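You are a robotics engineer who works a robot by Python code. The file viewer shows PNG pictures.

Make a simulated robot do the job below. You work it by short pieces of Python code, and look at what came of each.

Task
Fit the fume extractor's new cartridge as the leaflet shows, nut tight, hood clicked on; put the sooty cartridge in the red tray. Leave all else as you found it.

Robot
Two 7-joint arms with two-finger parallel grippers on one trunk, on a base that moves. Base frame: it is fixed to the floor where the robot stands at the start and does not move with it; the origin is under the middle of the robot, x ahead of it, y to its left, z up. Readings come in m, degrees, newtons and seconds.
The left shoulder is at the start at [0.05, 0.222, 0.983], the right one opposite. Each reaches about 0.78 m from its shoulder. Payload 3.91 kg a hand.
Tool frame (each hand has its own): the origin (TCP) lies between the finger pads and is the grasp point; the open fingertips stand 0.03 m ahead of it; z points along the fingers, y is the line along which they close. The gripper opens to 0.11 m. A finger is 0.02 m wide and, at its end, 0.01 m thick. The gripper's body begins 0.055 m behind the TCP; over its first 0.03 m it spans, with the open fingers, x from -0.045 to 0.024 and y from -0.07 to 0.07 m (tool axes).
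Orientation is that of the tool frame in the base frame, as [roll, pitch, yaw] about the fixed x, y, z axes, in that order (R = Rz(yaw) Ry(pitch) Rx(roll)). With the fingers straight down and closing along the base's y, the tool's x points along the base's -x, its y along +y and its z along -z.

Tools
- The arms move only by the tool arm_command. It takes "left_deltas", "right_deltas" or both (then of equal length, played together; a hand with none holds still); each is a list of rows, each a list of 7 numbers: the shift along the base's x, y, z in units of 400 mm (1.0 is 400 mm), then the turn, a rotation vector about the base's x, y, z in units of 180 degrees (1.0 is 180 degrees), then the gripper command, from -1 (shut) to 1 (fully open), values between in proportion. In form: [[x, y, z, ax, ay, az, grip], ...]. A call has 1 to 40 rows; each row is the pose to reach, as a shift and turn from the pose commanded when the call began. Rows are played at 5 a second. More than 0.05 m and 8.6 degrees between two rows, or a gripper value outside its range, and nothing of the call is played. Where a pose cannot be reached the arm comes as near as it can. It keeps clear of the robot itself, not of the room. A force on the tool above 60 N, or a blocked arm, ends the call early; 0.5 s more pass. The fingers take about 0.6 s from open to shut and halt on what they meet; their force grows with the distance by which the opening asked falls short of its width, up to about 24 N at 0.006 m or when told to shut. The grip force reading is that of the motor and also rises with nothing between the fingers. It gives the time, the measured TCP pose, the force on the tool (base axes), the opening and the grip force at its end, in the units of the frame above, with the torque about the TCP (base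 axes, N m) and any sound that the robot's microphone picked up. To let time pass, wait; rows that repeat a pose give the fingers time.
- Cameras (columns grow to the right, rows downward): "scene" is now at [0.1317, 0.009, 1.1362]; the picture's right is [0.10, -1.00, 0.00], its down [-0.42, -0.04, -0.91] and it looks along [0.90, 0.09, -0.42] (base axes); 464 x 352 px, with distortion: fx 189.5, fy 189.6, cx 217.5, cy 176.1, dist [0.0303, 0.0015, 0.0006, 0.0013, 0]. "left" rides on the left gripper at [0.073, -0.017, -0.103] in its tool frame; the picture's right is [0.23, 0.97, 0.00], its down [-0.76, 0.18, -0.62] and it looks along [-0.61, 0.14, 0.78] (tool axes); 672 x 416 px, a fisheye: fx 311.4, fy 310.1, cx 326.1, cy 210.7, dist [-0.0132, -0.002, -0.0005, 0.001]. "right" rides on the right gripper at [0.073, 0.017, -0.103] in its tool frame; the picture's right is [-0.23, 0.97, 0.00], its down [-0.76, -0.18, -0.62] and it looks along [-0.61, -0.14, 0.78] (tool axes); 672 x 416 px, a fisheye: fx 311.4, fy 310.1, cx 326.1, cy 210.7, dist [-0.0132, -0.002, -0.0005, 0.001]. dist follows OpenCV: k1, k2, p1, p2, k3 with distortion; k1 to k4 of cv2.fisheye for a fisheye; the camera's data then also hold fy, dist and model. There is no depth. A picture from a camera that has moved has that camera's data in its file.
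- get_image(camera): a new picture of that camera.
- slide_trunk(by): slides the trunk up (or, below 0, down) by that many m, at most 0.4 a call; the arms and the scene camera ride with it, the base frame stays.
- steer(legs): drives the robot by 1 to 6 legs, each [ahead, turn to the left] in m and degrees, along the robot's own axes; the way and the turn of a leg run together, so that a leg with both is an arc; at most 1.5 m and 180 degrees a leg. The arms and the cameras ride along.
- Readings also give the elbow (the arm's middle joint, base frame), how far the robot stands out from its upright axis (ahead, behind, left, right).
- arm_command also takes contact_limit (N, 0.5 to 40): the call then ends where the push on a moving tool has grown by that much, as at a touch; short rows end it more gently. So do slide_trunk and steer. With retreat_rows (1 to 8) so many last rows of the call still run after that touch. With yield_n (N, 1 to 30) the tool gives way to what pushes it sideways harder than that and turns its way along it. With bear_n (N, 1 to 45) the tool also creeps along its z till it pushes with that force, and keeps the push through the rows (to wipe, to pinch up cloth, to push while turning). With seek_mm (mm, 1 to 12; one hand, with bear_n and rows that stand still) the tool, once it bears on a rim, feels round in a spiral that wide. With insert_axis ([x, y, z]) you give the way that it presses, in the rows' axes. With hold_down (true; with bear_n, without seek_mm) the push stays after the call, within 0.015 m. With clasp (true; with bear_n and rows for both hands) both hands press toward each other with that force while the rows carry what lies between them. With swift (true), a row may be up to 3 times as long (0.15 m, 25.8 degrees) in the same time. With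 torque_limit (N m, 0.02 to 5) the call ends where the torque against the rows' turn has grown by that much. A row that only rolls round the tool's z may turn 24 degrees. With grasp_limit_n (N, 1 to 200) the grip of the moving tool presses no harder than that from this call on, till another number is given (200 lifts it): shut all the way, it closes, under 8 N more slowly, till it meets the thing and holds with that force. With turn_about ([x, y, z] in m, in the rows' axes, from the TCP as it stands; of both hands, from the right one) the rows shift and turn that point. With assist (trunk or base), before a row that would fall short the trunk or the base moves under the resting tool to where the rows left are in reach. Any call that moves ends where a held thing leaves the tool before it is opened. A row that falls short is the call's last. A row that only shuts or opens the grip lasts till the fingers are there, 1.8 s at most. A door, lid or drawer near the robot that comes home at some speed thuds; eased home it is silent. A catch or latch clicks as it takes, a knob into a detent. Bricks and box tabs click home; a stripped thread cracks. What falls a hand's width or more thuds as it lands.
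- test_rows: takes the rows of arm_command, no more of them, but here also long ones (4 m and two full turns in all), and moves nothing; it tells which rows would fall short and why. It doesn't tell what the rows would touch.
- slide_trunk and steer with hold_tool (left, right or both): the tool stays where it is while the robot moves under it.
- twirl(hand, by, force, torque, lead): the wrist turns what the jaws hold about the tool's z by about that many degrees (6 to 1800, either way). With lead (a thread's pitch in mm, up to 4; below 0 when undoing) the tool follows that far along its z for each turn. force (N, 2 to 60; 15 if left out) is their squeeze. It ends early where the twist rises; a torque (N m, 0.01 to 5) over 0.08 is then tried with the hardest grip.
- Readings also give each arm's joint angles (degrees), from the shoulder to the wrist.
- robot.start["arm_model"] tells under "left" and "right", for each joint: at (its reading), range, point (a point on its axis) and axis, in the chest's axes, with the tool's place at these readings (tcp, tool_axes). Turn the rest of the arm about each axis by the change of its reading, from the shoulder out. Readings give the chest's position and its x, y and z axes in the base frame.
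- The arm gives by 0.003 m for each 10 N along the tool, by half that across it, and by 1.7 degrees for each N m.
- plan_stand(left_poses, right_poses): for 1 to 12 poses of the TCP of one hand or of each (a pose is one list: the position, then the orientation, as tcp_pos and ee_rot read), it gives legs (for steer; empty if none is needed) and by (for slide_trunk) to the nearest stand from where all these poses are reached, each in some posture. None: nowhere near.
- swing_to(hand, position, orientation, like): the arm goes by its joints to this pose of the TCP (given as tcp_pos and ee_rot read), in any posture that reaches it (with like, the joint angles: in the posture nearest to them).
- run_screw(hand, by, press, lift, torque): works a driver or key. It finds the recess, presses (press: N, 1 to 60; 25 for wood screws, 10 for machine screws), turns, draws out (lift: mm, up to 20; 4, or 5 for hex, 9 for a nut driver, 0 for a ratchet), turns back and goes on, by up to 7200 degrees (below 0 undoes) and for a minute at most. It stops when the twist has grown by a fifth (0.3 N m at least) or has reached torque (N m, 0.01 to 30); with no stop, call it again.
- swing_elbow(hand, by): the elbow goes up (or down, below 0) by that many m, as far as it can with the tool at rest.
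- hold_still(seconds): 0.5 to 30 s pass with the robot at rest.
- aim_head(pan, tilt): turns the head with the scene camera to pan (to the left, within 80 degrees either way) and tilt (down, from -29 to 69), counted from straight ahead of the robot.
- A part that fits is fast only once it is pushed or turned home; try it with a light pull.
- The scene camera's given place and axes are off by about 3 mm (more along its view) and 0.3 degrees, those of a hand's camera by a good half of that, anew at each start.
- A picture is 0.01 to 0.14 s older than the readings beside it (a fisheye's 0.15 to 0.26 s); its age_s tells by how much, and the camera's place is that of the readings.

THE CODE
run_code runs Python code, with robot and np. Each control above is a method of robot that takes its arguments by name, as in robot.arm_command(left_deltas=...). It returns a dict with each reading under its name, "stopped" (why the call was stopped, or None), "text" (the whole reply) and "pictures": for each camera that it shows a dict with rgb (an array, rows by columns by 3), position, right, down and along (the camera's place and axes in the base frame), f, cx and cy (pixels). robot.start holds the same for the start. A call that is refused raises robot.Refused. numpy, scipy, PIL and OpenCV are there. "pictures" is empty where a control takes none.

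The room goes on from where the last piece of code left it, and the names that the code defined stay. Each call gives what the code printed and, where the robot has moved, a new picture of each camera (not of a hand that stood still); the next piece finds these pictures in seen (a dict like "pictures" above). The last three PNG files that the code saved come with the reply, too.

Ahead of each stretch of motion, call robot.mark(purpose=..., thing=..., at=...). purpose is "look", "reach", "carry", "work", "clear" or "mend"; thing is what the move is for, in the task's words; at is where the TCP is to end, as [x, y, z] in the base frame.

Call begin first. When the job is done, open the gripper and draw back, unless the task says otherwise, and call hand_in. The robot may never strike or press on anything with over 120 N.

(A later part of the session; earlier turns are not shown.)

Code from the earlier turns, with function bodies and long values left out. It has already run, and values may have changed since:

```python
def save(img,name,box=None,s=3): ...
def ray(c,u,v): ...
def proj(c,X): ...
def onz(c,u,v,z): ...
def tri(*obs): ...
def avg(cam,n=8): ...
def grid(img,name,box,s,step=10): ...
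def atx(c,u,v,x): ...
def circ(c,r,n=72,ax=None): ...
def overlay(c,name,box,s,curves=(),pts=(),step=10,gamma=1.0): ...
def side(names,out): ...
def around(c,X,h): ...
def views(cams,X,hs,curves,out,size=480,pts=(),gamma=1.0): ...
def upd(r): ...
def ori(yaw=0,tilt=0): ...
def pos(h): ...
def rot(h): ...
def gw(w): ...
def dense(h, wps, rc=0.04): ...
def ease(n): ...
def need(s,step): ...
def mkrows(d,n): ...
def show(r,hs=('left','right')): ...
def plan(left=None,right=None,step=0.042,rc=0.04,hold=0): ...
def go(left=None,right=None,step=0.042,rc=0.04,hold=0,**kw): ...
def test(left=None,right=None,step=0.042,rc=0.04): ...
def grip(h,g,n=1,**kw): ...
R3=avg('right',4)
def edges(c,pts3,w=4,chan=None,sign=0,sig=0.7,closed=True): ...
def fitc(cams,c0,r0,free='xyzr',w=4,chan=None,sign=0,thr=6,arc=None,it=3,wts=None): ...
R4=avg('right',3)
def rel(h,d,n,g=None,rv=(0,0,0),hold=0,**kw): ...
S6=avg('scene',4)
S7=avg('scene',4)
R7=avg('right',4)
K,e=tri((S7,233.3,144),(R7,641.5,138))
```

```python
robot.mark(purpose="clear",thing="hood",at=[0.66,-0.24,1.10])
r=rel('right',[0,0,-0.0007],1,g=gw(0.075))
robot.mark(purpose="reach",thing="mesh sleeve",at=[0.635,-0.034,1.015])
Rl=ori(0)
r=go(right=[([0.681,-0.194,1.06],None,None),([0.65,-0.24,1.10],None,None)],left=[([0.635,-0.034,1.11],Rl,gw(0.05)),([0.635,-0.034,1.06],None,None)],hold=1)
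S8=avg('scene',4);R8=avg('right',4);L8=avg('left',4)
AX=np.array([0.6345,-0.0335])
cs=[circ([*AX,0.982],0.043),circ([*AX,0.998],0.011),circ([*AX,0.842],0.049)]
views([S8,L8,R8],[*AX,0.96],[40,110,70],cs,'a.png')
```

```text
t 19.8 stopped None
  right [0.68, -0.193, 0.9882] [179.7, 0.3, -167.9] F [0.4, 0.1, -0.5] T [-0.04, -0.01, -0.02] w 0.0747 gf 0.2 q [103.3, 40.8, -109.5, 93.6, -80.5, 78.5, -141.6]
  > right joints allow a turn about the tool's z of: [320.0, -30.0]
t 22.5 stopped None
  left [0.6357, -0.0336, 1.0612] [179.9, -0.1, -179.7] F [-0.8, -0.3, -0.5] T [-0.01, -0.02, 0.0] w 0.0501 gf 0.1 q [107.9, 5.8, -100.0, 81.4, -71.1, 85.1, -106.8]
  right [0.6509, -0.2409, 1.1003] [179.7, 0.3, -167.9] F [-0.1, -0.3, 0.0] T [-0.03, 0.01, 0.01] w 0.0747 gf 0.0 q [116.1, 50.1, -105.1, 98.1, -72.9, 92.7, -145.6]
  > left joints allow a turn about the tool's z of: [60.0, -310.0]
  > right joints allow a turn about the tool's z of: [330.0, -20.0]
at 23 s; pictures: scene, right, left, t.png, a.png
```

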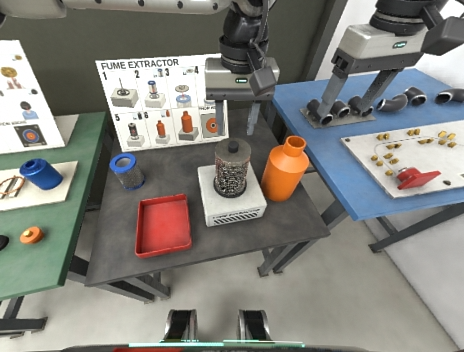

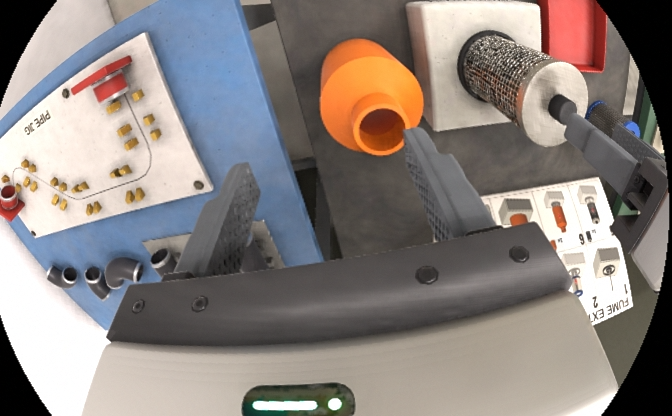

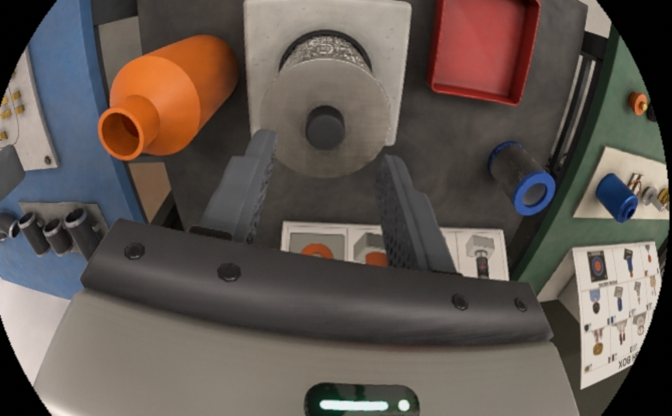

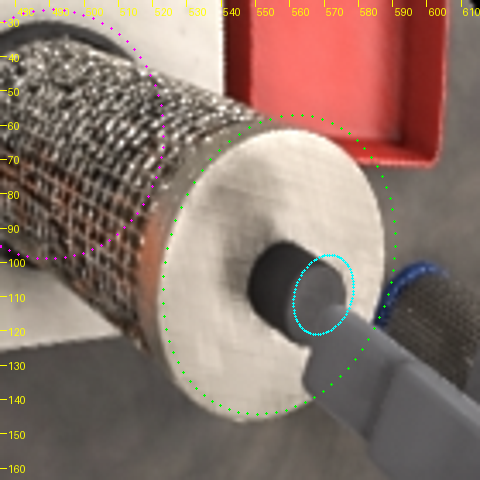

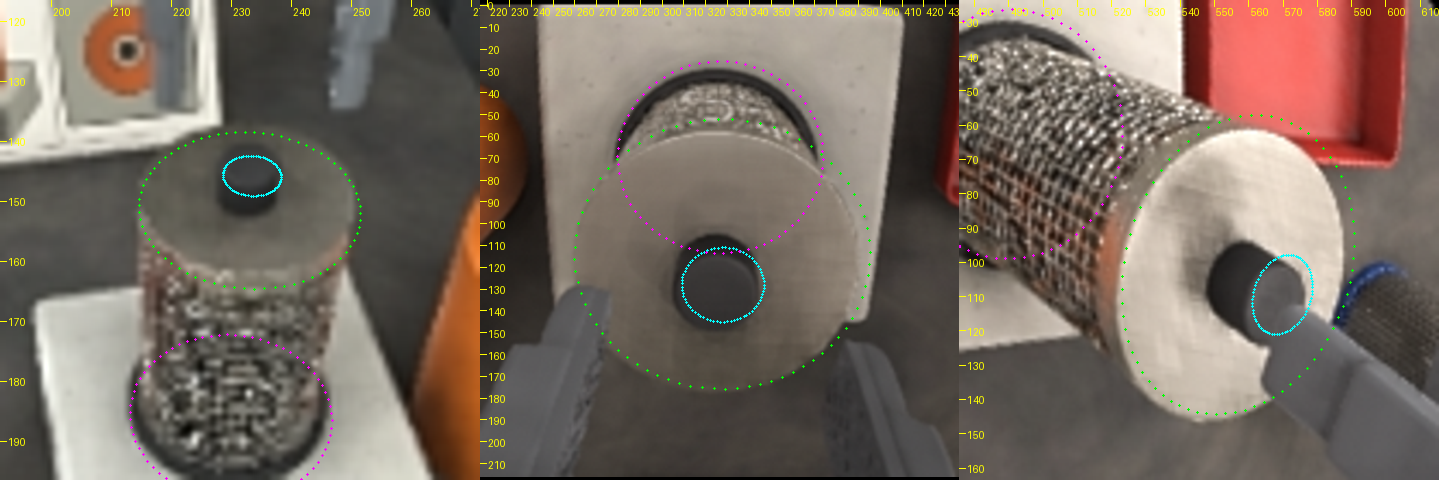

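```python
xk=fitc([L8,R7],[0.6365,-0.0345,0.997],0.0115,'xyzr',w=4,chan=[1,1,1],sign=1,arc=[(-80,80),(-30,150)])
xd=fitc([L8,R7,R8],[0.6365,-0.0345,0.982],0.0415,'xyzr',w=4,thr=15)
xr=fitc([L8,R7,R8,S8],[0.6365,-0.0345,0.842],0.049,'xyzr',w=4,chan=[1,1,1],sign=1,thr=60,arc=[(110,250),(150,330),(150,330),(80,280)])
cs=[circ(xd[:3],xd[3]),circ(xk[:3],xk[3]),circ(xr[:3],xr[3])]
views([S8,L8,R7],[*AX,0.96],[40,110,110],cs,'a.png')
xh=fitc([L8,R8,S8],[0.679,-0.193,0.97],0.019,'xyz',w=4,chan=[1,1,1],sign=1)
```

```text
fit [ 0.6369 -0.0347  0.9971  0.0122] rms 0.58 med 0.37 n 60
fit [ 0.6374 -0.0343  0.9807  0.042 ] rms 0.66 med 0.49 n 137
fit [ 0.6379 -0.0345  0.8413  0.0485] rms 0.66 med 0.38 n 139
fit [ 0.6804 -0.1951  0.9675  0.019 ] rms 0.74 med 0.6 n 215
at 23 s; pictures: t.png, a.png
```

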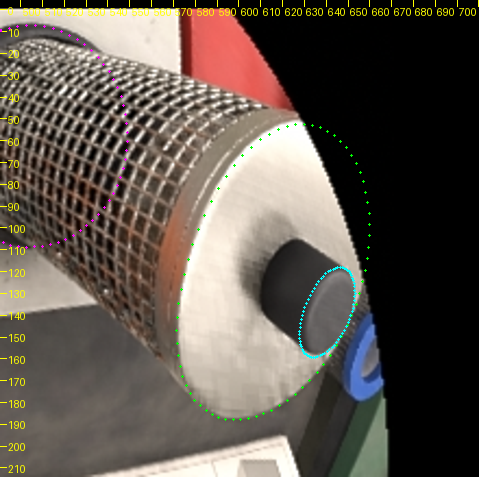

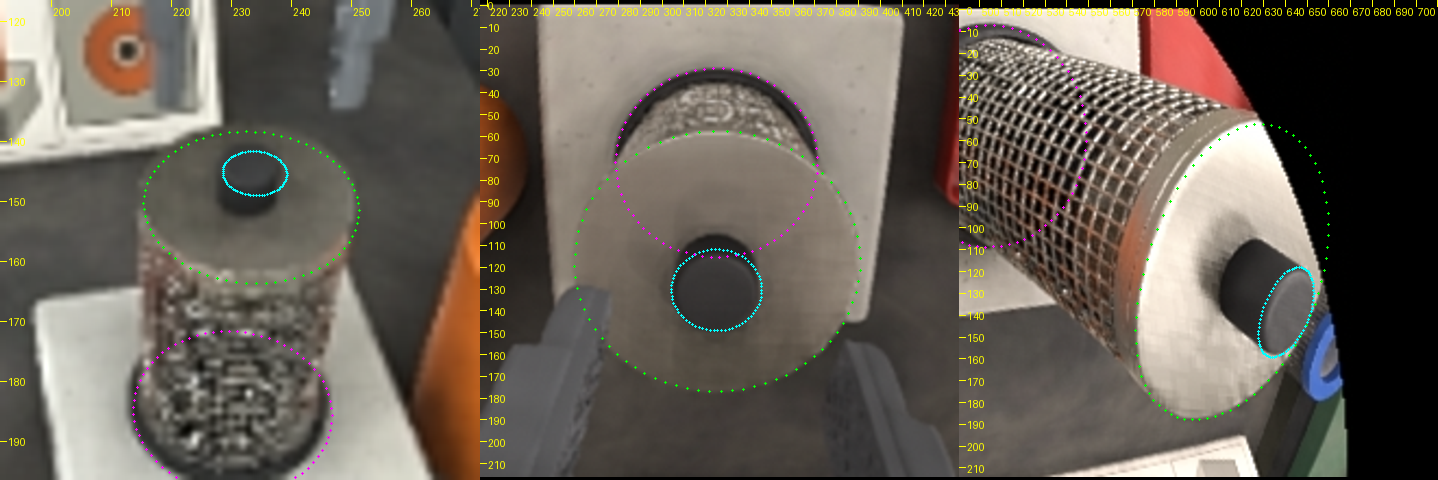

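```python
AX=np.array([0.637,-0.0345])
r=go(left=[([*AX,1.0135],Rl,None)],step=0.025)
r=grip('left',-1)
SG=pos('left');L9=avg('left',3)
SP=np.array([0.785,0.095])
test(left=[([*AX,1.175],None,None),([*SP,1.17],None,None),([*SP,0.93],None,None)])
robot.mark(purpose="carry",thing="mesh sleeve",at=[*SP,0.933])
r=go(left=[([SG[0],SG[1],1.035],None,None)],step=0.012,contact_limit=12)
```

```text
t 23.3 stopped None
  left [0.6372, -0.0343, 1.0146] [179.8, -0.1, 179.8] F [-0.7, 0.0, 0.5] T [0.02, -0.01, -0.02] w 0.0501 gf 0.1 q [103.1, 5.4, -103.0, 82.2, -75.2, 80.6, -106.4]
  > left joints allow a turn about the tool's z of: [60.0, -300.0]
t 24.3 stopped None
  left [0.6379, -0.0337, 1.0148] [179.7, -0.1, 179.8] F [-0.8, -1.1, -0.4] T [0.01, -0.01, 0.0] w 0.0228 gf 24.0 q [103.2, 5.5, -103.0, 82.4, -75.2, 80.6, -106.4]
  > left joints allow a turn about the tool's z of: [60.0, -300.0]
every row is in reach
t 25.6 stopped None
  left [0.6365, -0.0347, 1.0357] [179.8, -0.1, 179.8] F [-0.3, 0.2, -0.9] T [0.01, -0.01, -0.02] w 0.0228 gf 23.9 q [105.9, 5.3, -102.4, 81.9, -72.6, 82.0, -106.8]
  > left joints allow a turn about the tool's z of: [60.0, -310.0]
at 26 s; pictures: scene, left
```

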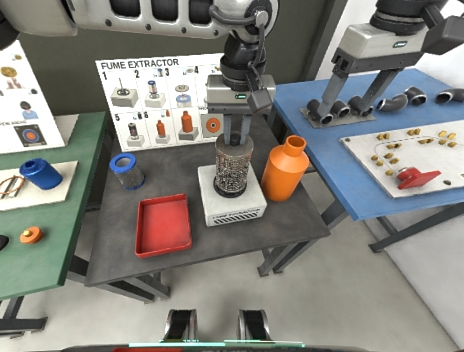

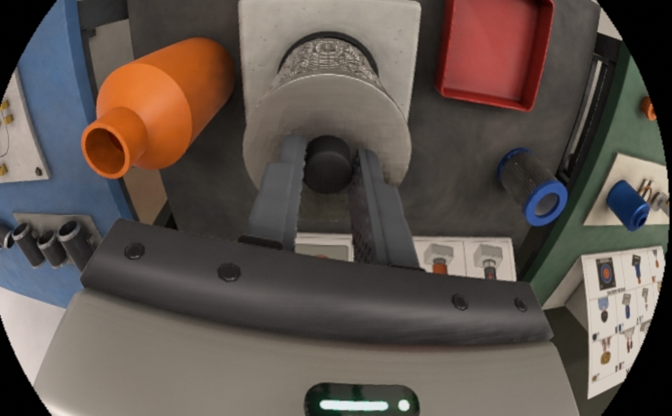

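```python
r=go(left=[([0.6372,-0.0345,1.18],None,None)],step=0.025)
S10=avg('scene',3);R10=avg('right',4);L10=avg('left',3)
grid(R10['rgb'],'a.png',(440,0,640,170),6)
```

```text
t 27.7 stopped None
  left [0.6371, -0.0376, 1.1773] [179.7, -0.1, 179.8] F [-0.6, 0.0, -2.0] T [0.01, 0.02, -0.01] w 0.0228 gf 23.9 q [117.2, 2.9, -92.5, 70.2, -63.9, 98.2, -112.0]
  > left joints allow a turn about the tool's z of: [60.0, -310.0]
at 28 s; pictures: scene, left, a.png
```

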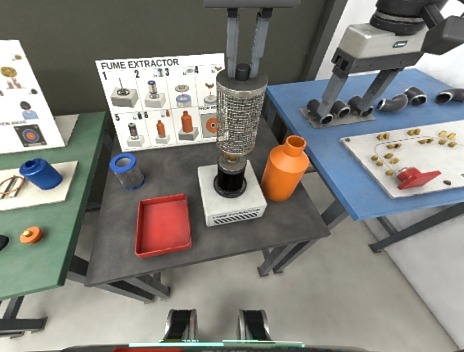

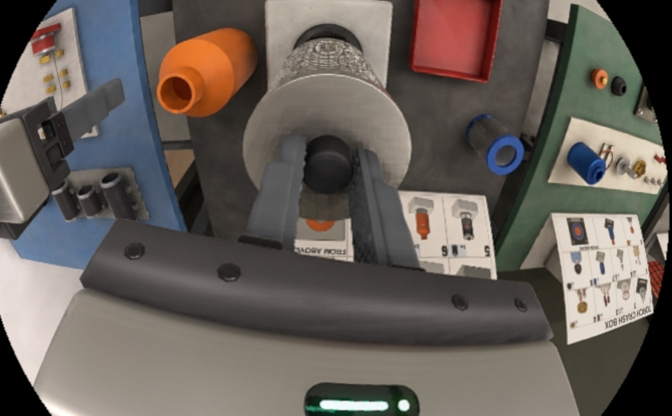

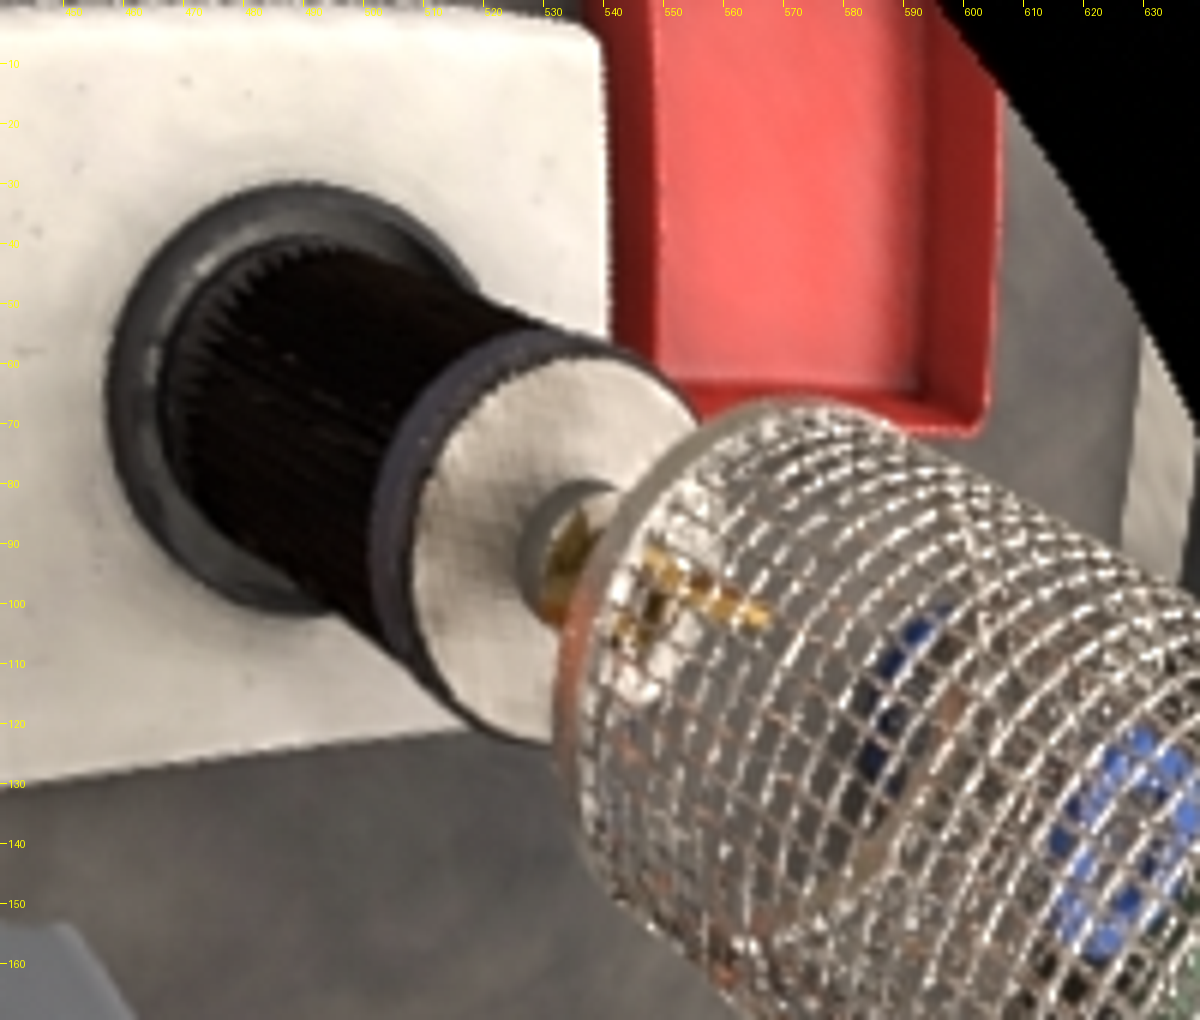

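```python
r=go(left=[([*SP,1.178],None,None),([*SP,0.95],None,None)],rc=0.05)
r=rel('left',[0,0,-0.026],7,contact_limit=3)
SPz=pos('left')
S11=avg('scene',4);R11=avg('right',6);L11=avg('left',4)
side([overlay(R11,'/tmp/t.png',(490,50,590,150),7).copy(),overlay(S11,'/tmp/t.png',(210,145,255,200),12.7).copy()],'a.png')
```

```text
t 30.9 stopped None
  left [0.7859, 0.0995, 0.9519] [180.0, 0.3, 179.8] F [0.4, 0.1, -2.0] T [0.0, 0.0, 0.04] w 0.0228 gf 24.0 q [91.4, 9.0, -104.8, 47.1, -79.1, 80.2, -143.5]
  > left joints allow a turn about the tool's z of: [20.0, -320.0]
t 32.6 stopped stopped in row 6 (left hand): the force on the tool changed by as much as was asked; the commanded pose now lies on the row's line, as far along as the tool got
  left [0.7852, 0.0974, 0.9332] [180.0, 0.3, 179.8] F [-0.6, -0.7, 0.0] T [0.03, 0.06, 0.02] w 0.0228 gf 24.5 q [89.6, 8.6, -105.3, 46.6, -79.9, 78.5, -143.5]
  > left joints allow a turn about the tool's z of: [20.0, -320.0]
  > stopped in row 6 (left hand): the force on the tool changed by as much as was asked; the commanded pose now lies on the row's line, as far along as the tool got
at 33 s; pictures: scene, left, t.png, a.png
```

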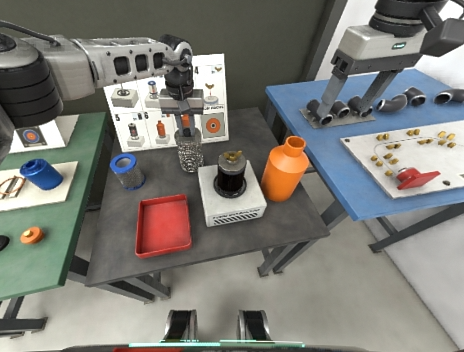

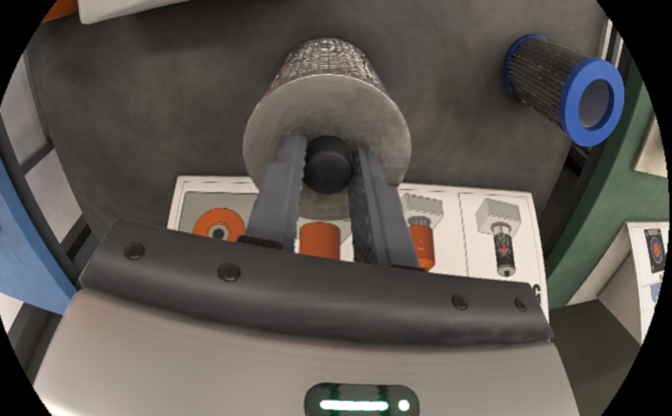

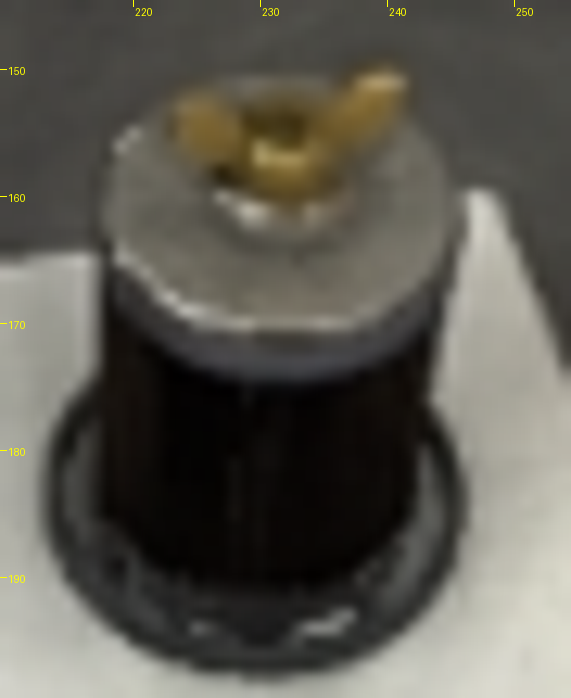

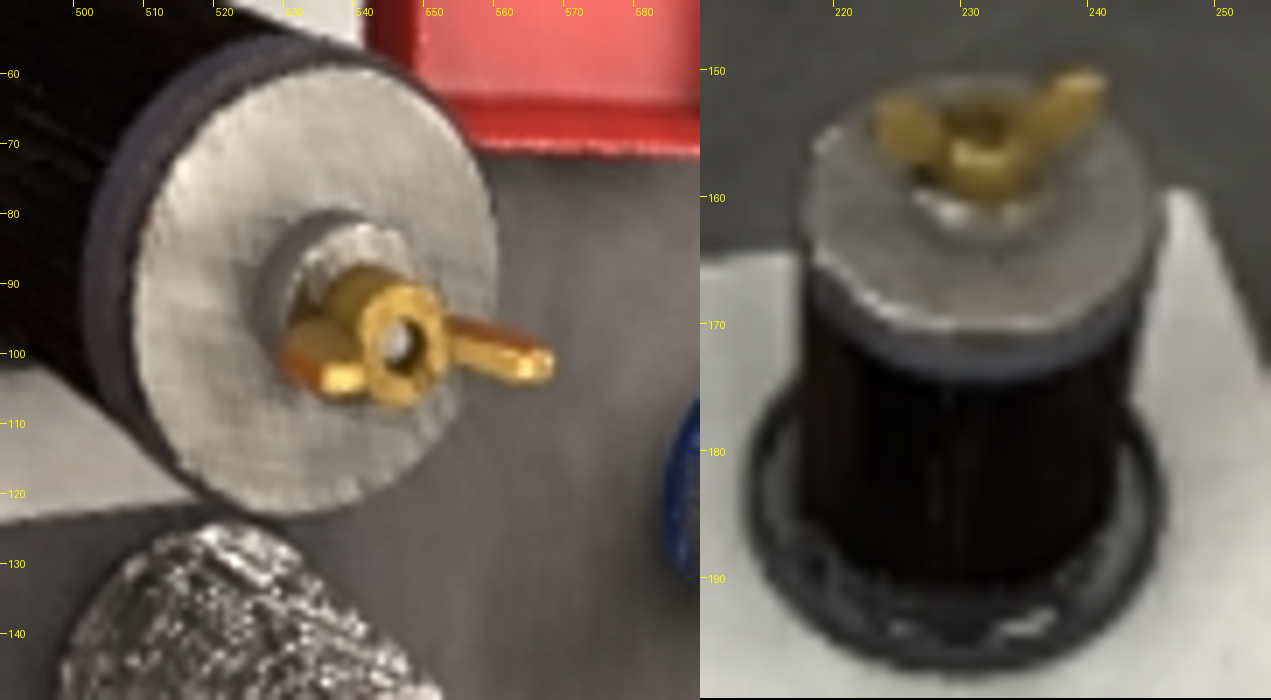

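```python
print('hub top',tri((R11,546.7,98.6),(S11,231.3,154.7)))
print('wingR',tri((R11,537.5,103.8),(S11,240,150.8)))
print('wingL',tri((R11,566.3,101.3),(S11,224.2,152.5)))
xp=fitc([R11],[*AX,0.938],0.035,'xzr',w=4,chan=[1,1,1],sign=-1,thr=20)
xp=fitc([R11,S11],[*AX,0.938],0.035,'xyzr',w=2.5,chan=[1,1,1],sign=-1,thr=20)
def onaxis(c,u,v,A=None):
    A=AX if A is None else A
    o,d=ray(c,u,v); t=((A-o[:2])@d[:2])/(d[:2]@d[:2]); return o+t*d
print('hub',onaxis(R11,546.7,98.6),'boss top',onaxis(R11,539.3,93),'rod top',onaxis(R11,545.8,98))
xc=fitc([L11,L8,L10,R3,R4,S8],[0.708,0.296,0.853],0.038,'xyzr',w=4,chan=[-1,0,1],sign=-1,thr=15)
xi=fitc([L11,L8,L10,R3,R4,S8],xc[:3],0.022,'xyzr',w=3,chan=[-1,0,1],sign=1,thr=15)
views([L11,L8,R4],xc[:3]-[0,0,0.04],[70,50,50],[circ(xc[:3],xc[3]),circ(xi[:3],xi[3]),circ([xc[0],xc[1],0.758],xc[3])],'a.png')
cs=[circ(xp[:3],xp[3]),circ([*AX,0.947],0.013),circ([*AX,0.961],0.009),circ([*AX,0.947],0.009)]
views([R11,S11],[*AX,0.945],[45,22],cs,'b.png',size=700)
```

```text
hub top (array([ 0.6398, -0.0318,  0.9621]), [0.0022084485855025987, 0.0022084485855026056])
wingR (array([ 0.643 , -0.0518,  0.9733]), [0.0014305773534396137, 0.0014305773534398058])
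wingL (array([ 0.6358, -0.0142,  0.973 ]), [0.002610560257967139, 0.0026105602579670436])
fit [ 0.6381 -0.0345  0.9436  0.0343] rms 0.26 med 0.11 n 69
fit [ 0.6368 -0.0349  0.9407  0.036 ] rms 0.72 med 0.63 n 58
hub [ 0.6378 -0.0347  0.963 ] boss top [ 0.6371 -0.0345  0.9493] rod top [ 0.6378 -0.0347  0.9615]
fit [0.7035 0.2923 0.8592 0.0379] rms 0.62 med 0.38 n 354
fit [0.7036 0.2918 0.8596 0.0218] rms 0.49 med 0.37 n 348
at 33 s; pictures: a.png, t.png, b.png
```

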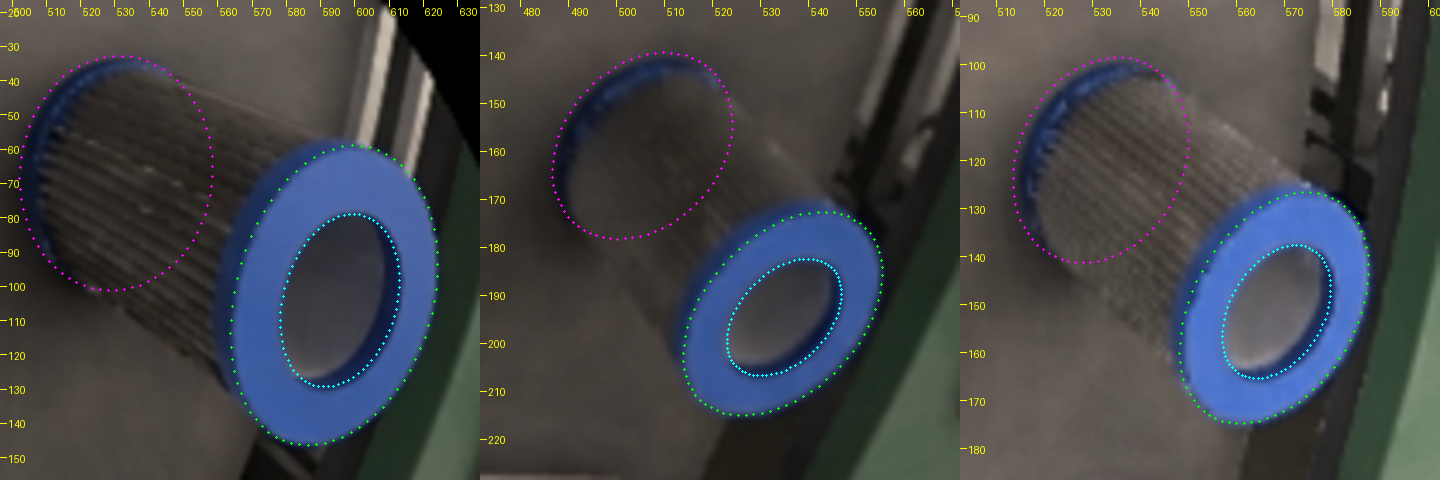

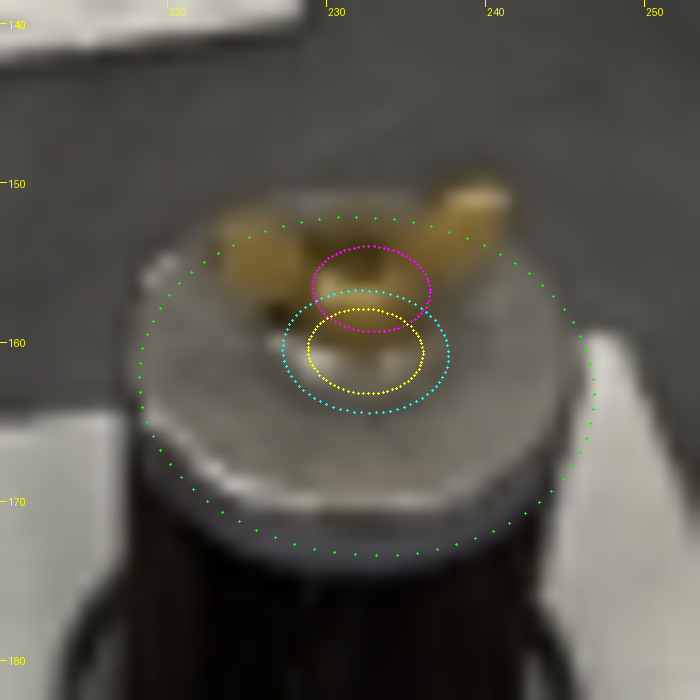

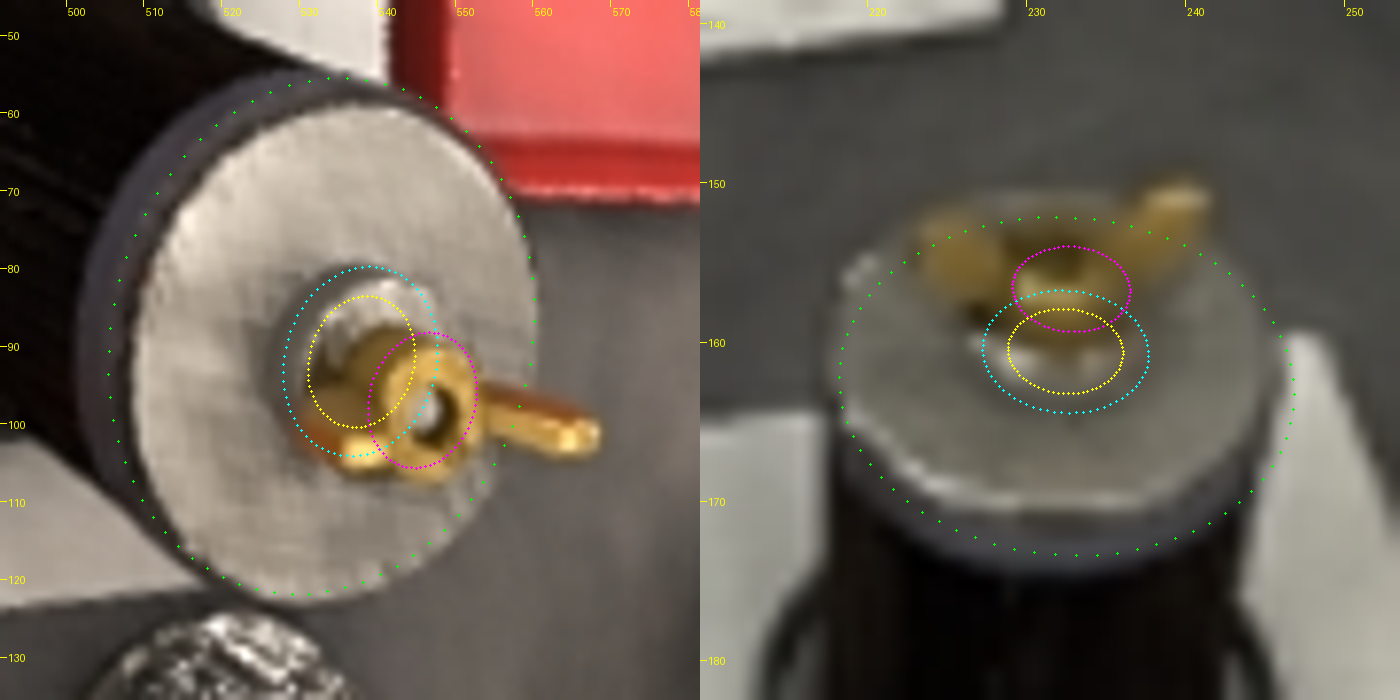

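```python
robot.mark(purpose="clear",thing="mesh sleeve",at=[0.66,0.19,1.05])
r=grip('left',gw(0.05))
robot.mark(purpose="reach",thing="wing nut",at=[0.637,-0.0345,0.983])
a=dict(left=[([0.785,0.097,1.02],None,None),([0.66,0.19,1.05],Rl,None)],right=[([*AX,1.08],ori(-79),gw(0.045)),([*AX,1.02],None,None)])
test(**a)
r=go(**a,hold=1)
S12=avg('scene',4);R12=avg('right',6);L12=avg('left',6)
cs=[circ([*AX,0.9435],0.0343),circ([*AX,0.951],0.0125),circ([*AX,0.963],0.008)]
views([R12,L12],[*AX,0.955],[70,45],cs,'a.png',size=700)
```

```text
t 33.5 stopped None
  left [0.7853, 0.0969, 0.9331] [180.0, 0.2, 179.8] F [-0.1, -0.3, -0.3] T [0.02, 0.01, 0.01] w 0.0496 gf 0.1 q [89.6, 8.5, -105.2, 46.5, -79.9, 78.5, -143.5]
  > left joints allow a turn about the tool's z of: [20.0, -320.0]
every row is in reach
t 37.5 stopped None
  left [0.6598, 0.1911, 1.0519] [180.0, 0.0, 179.8] F [-0.6, 0.5, 0.2] T [0.04, 0.0, 0.0] w 0.0496 gf 0.0 q [107.6, 42.0, -102.9, 97.4, -77.3, 87.5, -126.8]
  right [0.6366, -0.0337, 1.0222] [-179.8, 0.0, 100.9] F [-0.4, -0.1, -0.1] T [-0.01, 0.03, 0.03] w 0.0454 gf 0.0 q [112.2, 16.7, -113.1, 93.4, -68.6, 73.5, -31.4]
  > left joints allow a turn about the tool's z of: [40.0, -310.0]
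  > right joints allow a turn about the tool's z of: [220.0, -140.0]
at 38 s; pictures: scene, right, left, t.png, a.png
```

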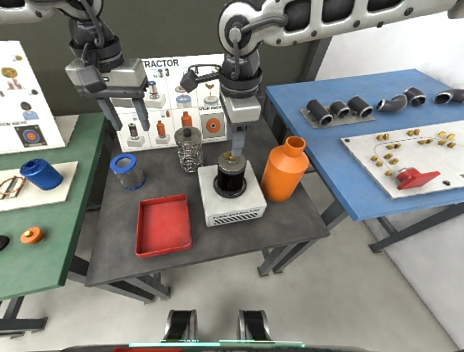

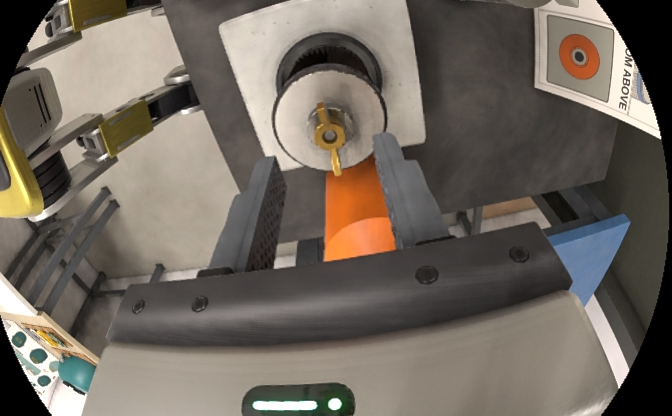

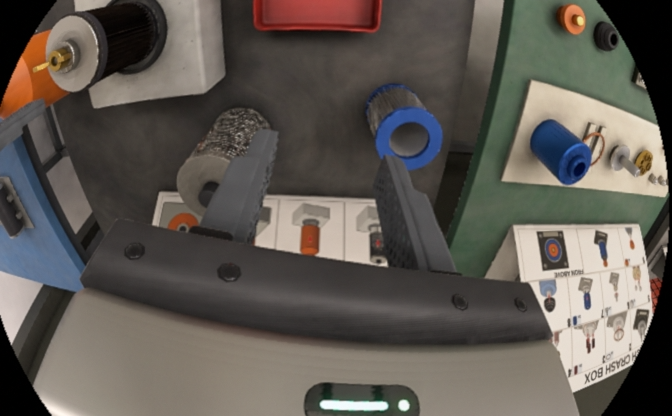

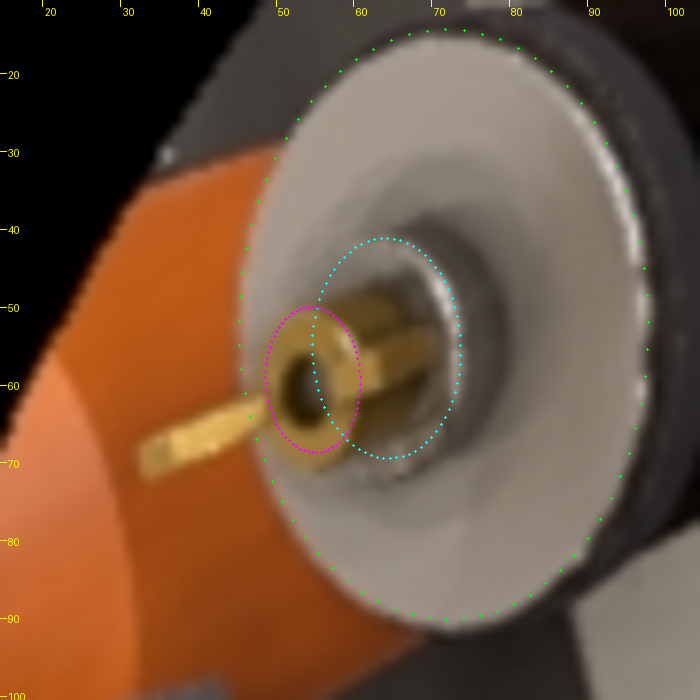

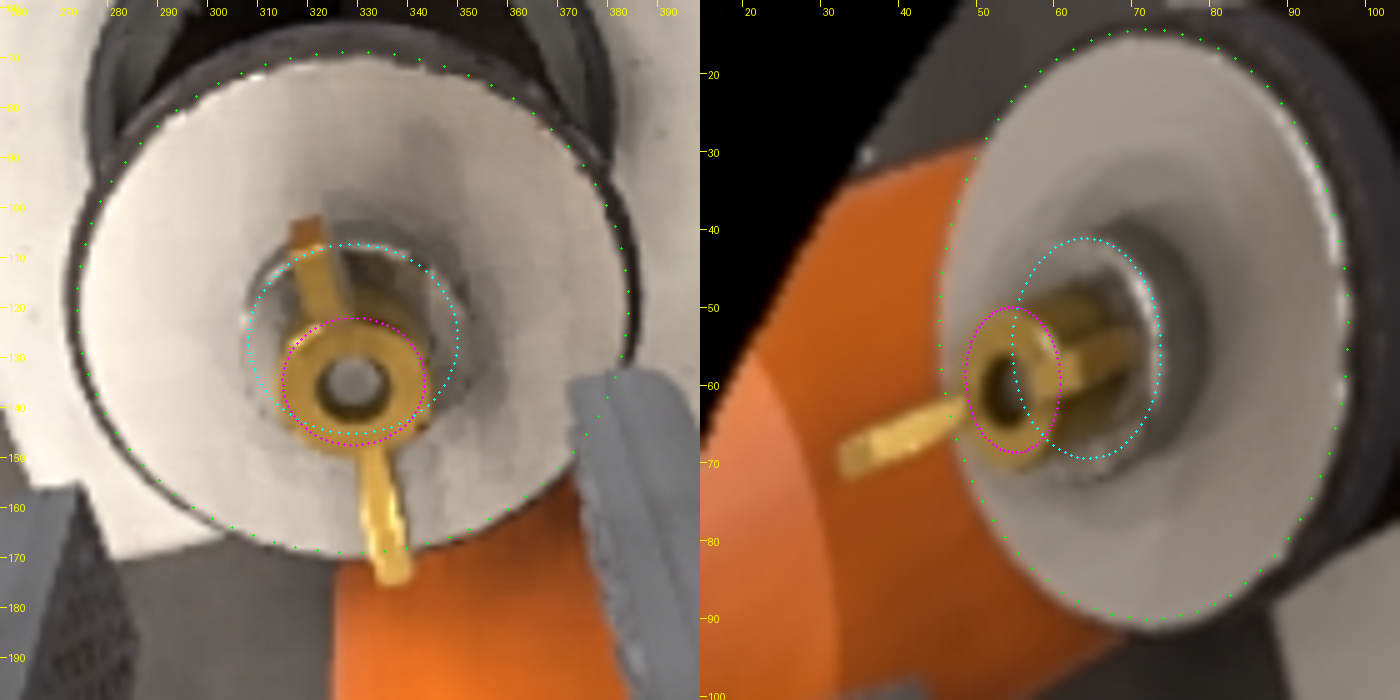

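```python
w1,e1=tri((R12,320.5,108),(L12,60,58.5));w2,e2=tri((R12,336.5,171),(L12,35,69));print(w1,e1,w2,e2,np.degrees(np.arctan2(*(w1-w2)[1::-1])))
a1=onz(R12,320.5,108,0.974);a2=onz(R12,336.5,171,0.974);print(a1,a2,np.degrees(np.arctan2(*(a1-a2)[1::-1])))
print('hub',tri((R12,329.3,135.8),(L12,53.8,60.8)),tri((R12,329.3,135.8),(L12,53.8,60.8),(R11,546.7,98.6)))
print('rod',tri((R12,329.5,134.7),(R11,545.8,98)))
xp=fitc([R12,L12,R11],[*AX,0.9435],0.0343,'xyzr',w=2.5,chan=[1,1,1],sign=-1,thr=20)
xb=fitc([R12,L12,R11],[*AX,0.951],0.013,'xyzr',w=2,chan=[1,1,1],sign=-1,thr=40,arc=[(30,150),(30,200),(180,330)])
views([R12,L12,R11],[*AX,0.955],[40,25,25],[circ(xb[:3],xb[3]),circ([xb[0],xb[1],xp[2]],xb[3])],'a.png')
```

```text
[ 0.6332 -0.013   0.9769] [0.00019034794662931598, 0.00019034794662939087] [ 0.6411 -0.0527  0.9721] [0.0007354142851329584, 0.0007354142851327477] 101.24867516997449
[ 0.6332 -0.014   0.974 ] [ 0.6404 -0.0519  0.974 ] 100.66825085676899
hub (array([ 0.6373, -0.0339,  0.9649]), [0.0003758708027619458, 0.00037587080276186663]) (array([ 0.6376, -0.035 ,  0.9635]), [0.0006050958585739288, 0.0004436794629958162, 0.0002234510751377448])
rod (array([ 0.6374, -0.0349,  0.9617]), [0.00031912645918214525, 0.0003191264591819893])
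fit [ 0.6376 -0.0347  0.9438  0.0343] rms 0.49 med 0.33 n 201
fit [ 0.6374 -0.0344  0.9509  0.013 ] rms 0.34 med 0.15 n 54
at 38 s; pictures: t.png, a.png
```

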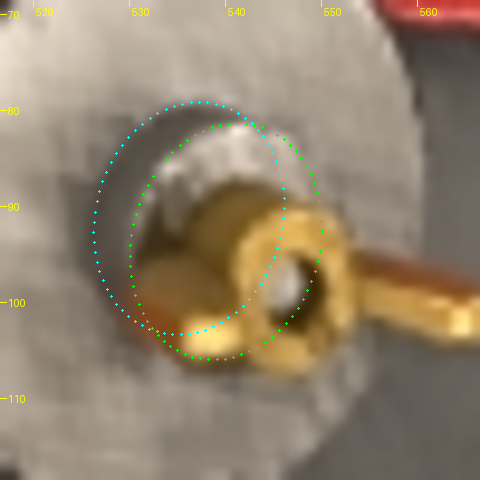

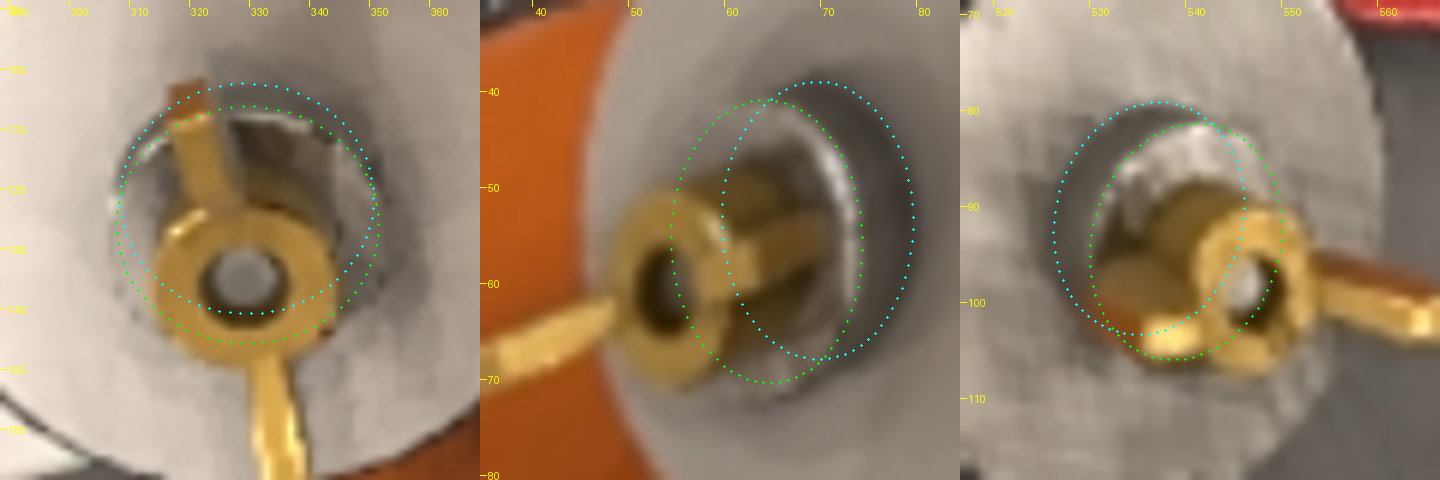

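```python
AX=np.array([0.6375,-0.0346])
r=go(right=[([*AX,0.983],ori(-79),gw(0.036))],step=0.015)
r=grip('right',-1,3)
R13=avg('right',4);L13=avg('left',4);S13=avg('scene',3)
views([R13,L13],[*AX,0.962],[70,45],[circ([*AX,0.951],0.013)],'a.png',size=700,pts=[pos('right')-[0,0,0.03]])
```

```text
t 39.0 stopped None
  right [0.6383, -0.0354, 0.9816] [179.7, -0.1, 100.9] F [-0.8, -1.0, 0.8] T [0.02, 0.0, 0.0] w 0.0357 gf 0.0 q [108.2, 16.1, -115.6, 93.7, -72.9, 69.4, -30.0]
  > right joints allow a turn about the tool's z of: [220.0, -140.0]
t 40.0 stopped None
  right [0.638, -0.0337, 0.9821] [179.9, 0.0, 101.1] F [-0.4, -0.1, 1.9] T [-0.03, 0.06, 0.01] w 0.0168 gf 24.0 q [108.2, 16.1, -115.5, 93.6, -72.8, 69.5, -30.3]
  > right joints allow a turn about the tool's z of: [220.0, -140.0]
at 40 s; pictures: scene, right, t.png, a.png
```

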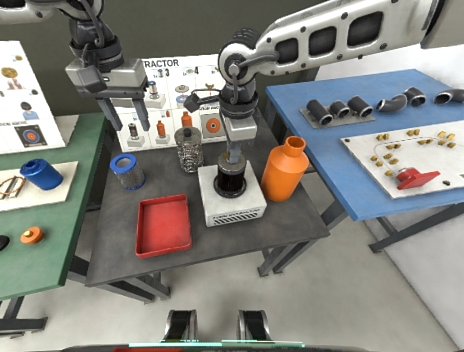

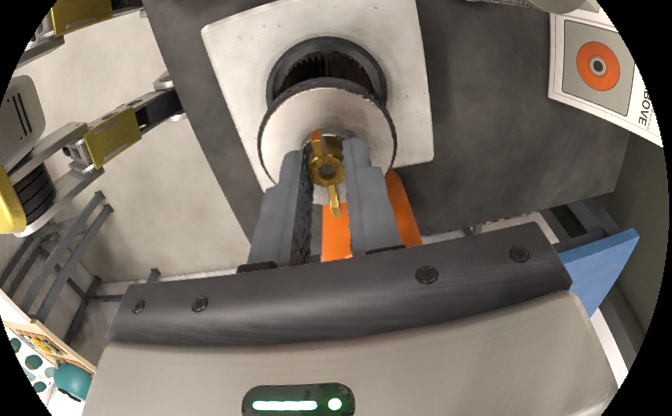

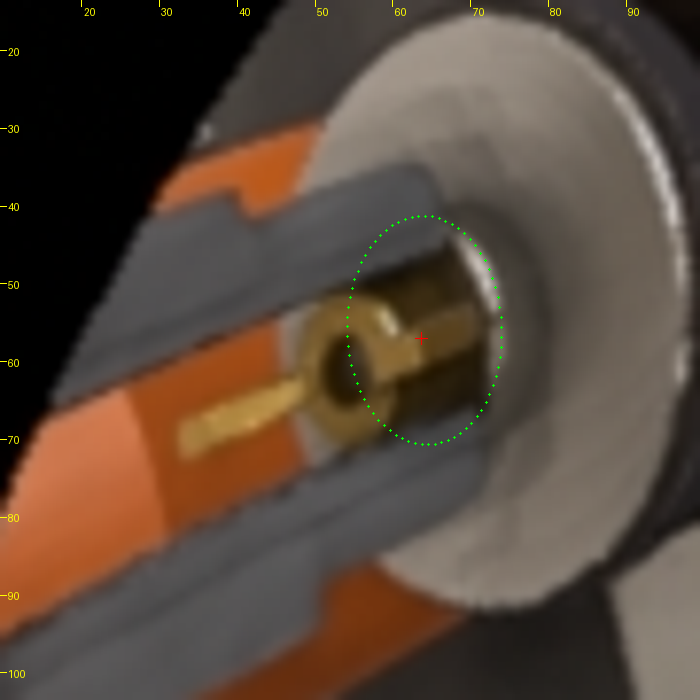

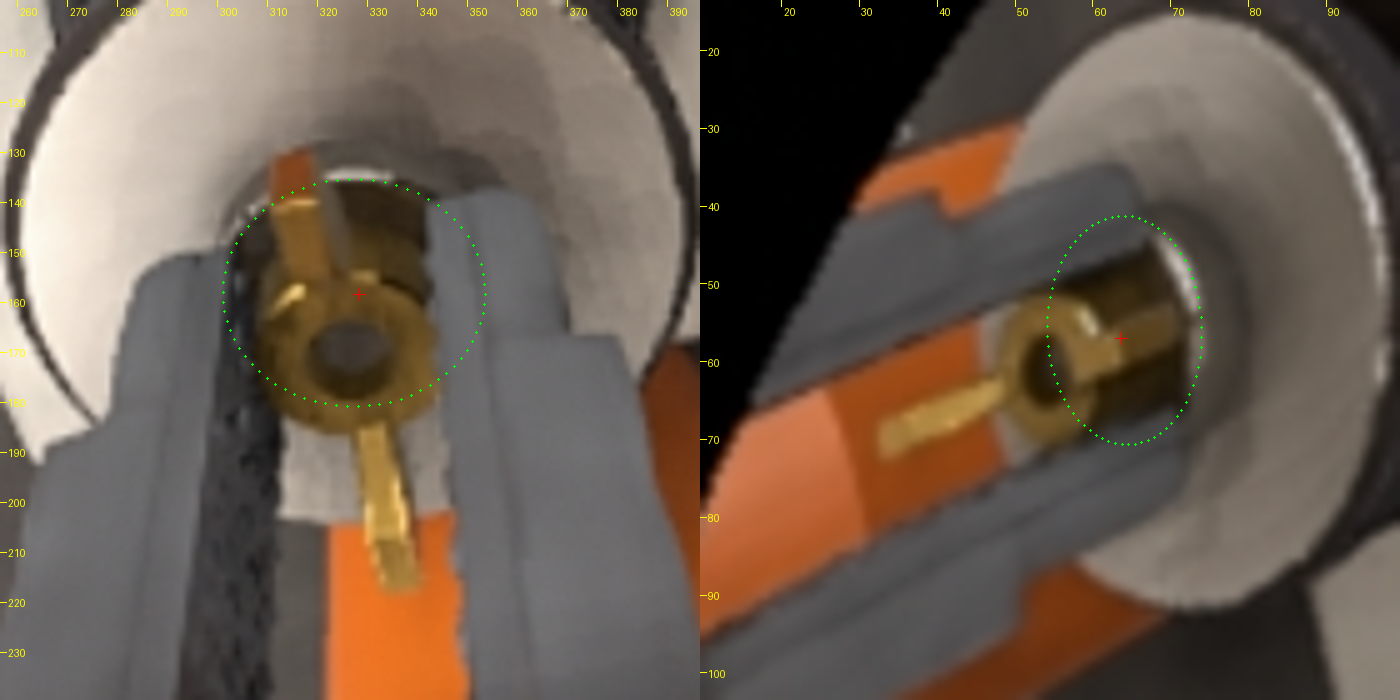

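```python
robot.mark(purpose="work",thing="wing nut",at=[0.6375,-0.0346,0.983])
r=rel('right',[0,0,0.0005],4,rv=(0,0,24),torque_limit=1.0)
R14=avg('right',3);L14=avg('left',3)
views([R14,L14],[*AX,0.962],[70,45],[],'a.png',size=600)
```

```text
t 41.2 stopped None
  right [0.6389, -0.0349, 0.9827] [179.7, 0.0, 124.7] F [-0.3, 1.1, 2.4] T [0.01, 0.04, -0.18] w 0.0159 gf 23.9 q [107.4, 16.7, -114.1, 93.7, -73.8, 70.6, -53.8]
  > right joints allow a turn about the tool's z of: [240.0, -120.0]
at 41 s; pictures: scene, right, t.png, a.png
```

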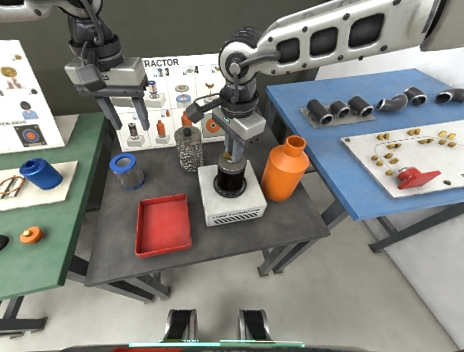

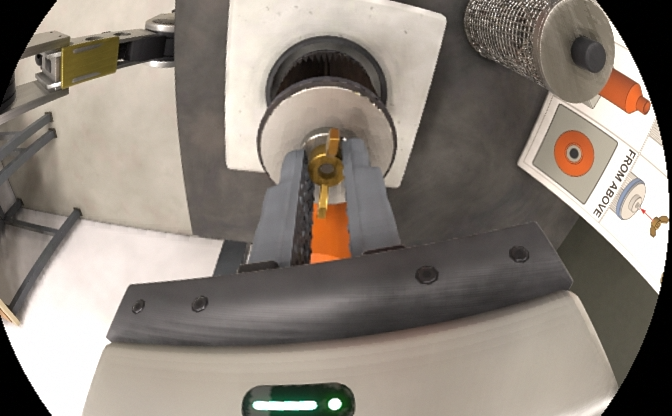

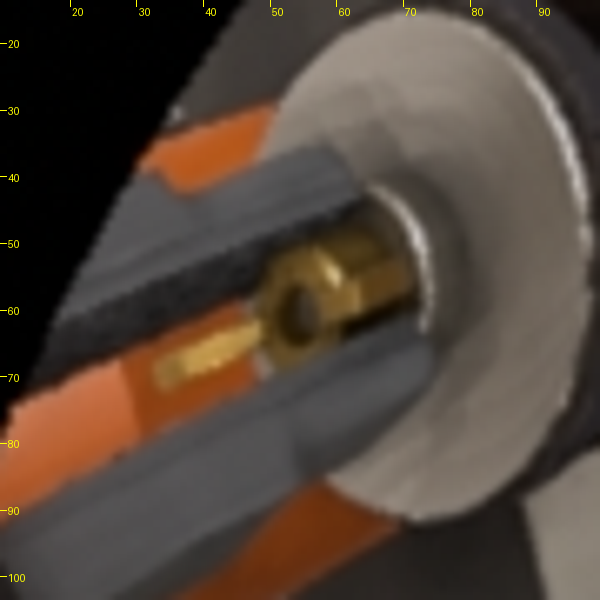

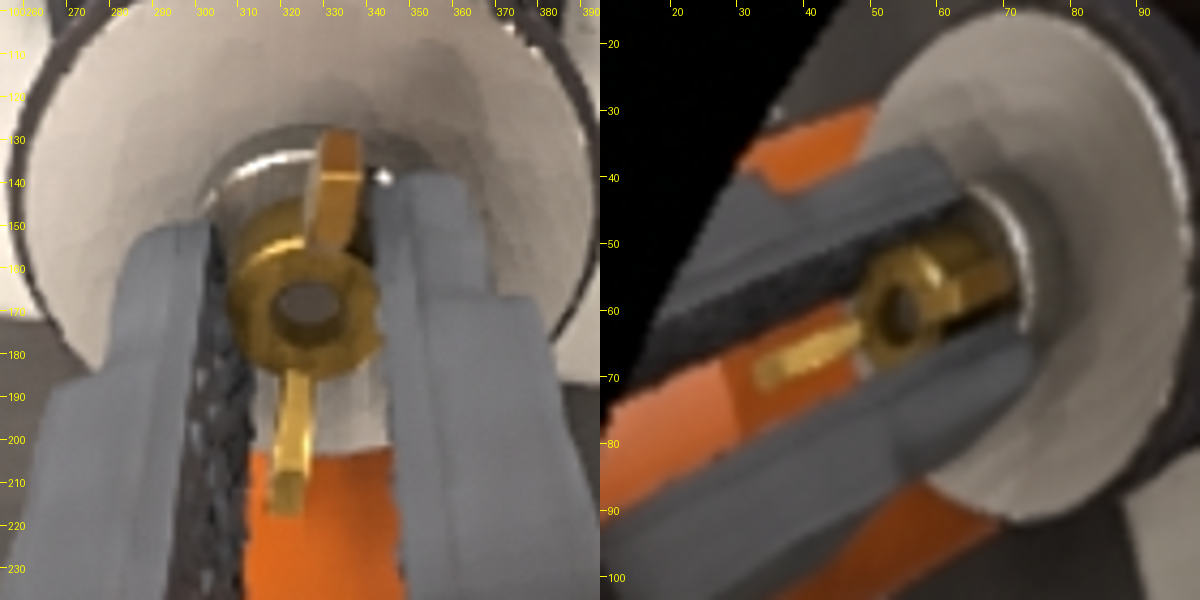

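```python
r=rel('right',[0,0,0.0003],5,rv=(0,0,36),torque_limit=1.0)
R15=avg('right',3);L15=avg('left',3)
views([R15,L15],[*AX,0.962],[70,45],[],'a.png',size=600)
```

```text
t 42.5 stopped None
  right [0.6396, -0.0337, 0.9813] [179.8, -0.2, 161.1] F [-0.5, 0.5, 4.1] T [0.04, -0.07, -0.04] w 0.0166 gf 24.3 q [105.2, 17.5, -111.5, 93.4, -75.6, 72.5, -89.9]
  > right joints allow a turn about the tool's z of: [280.0, -80.0]
at 42 s; pictures: scene, right, t.png, a.png
```

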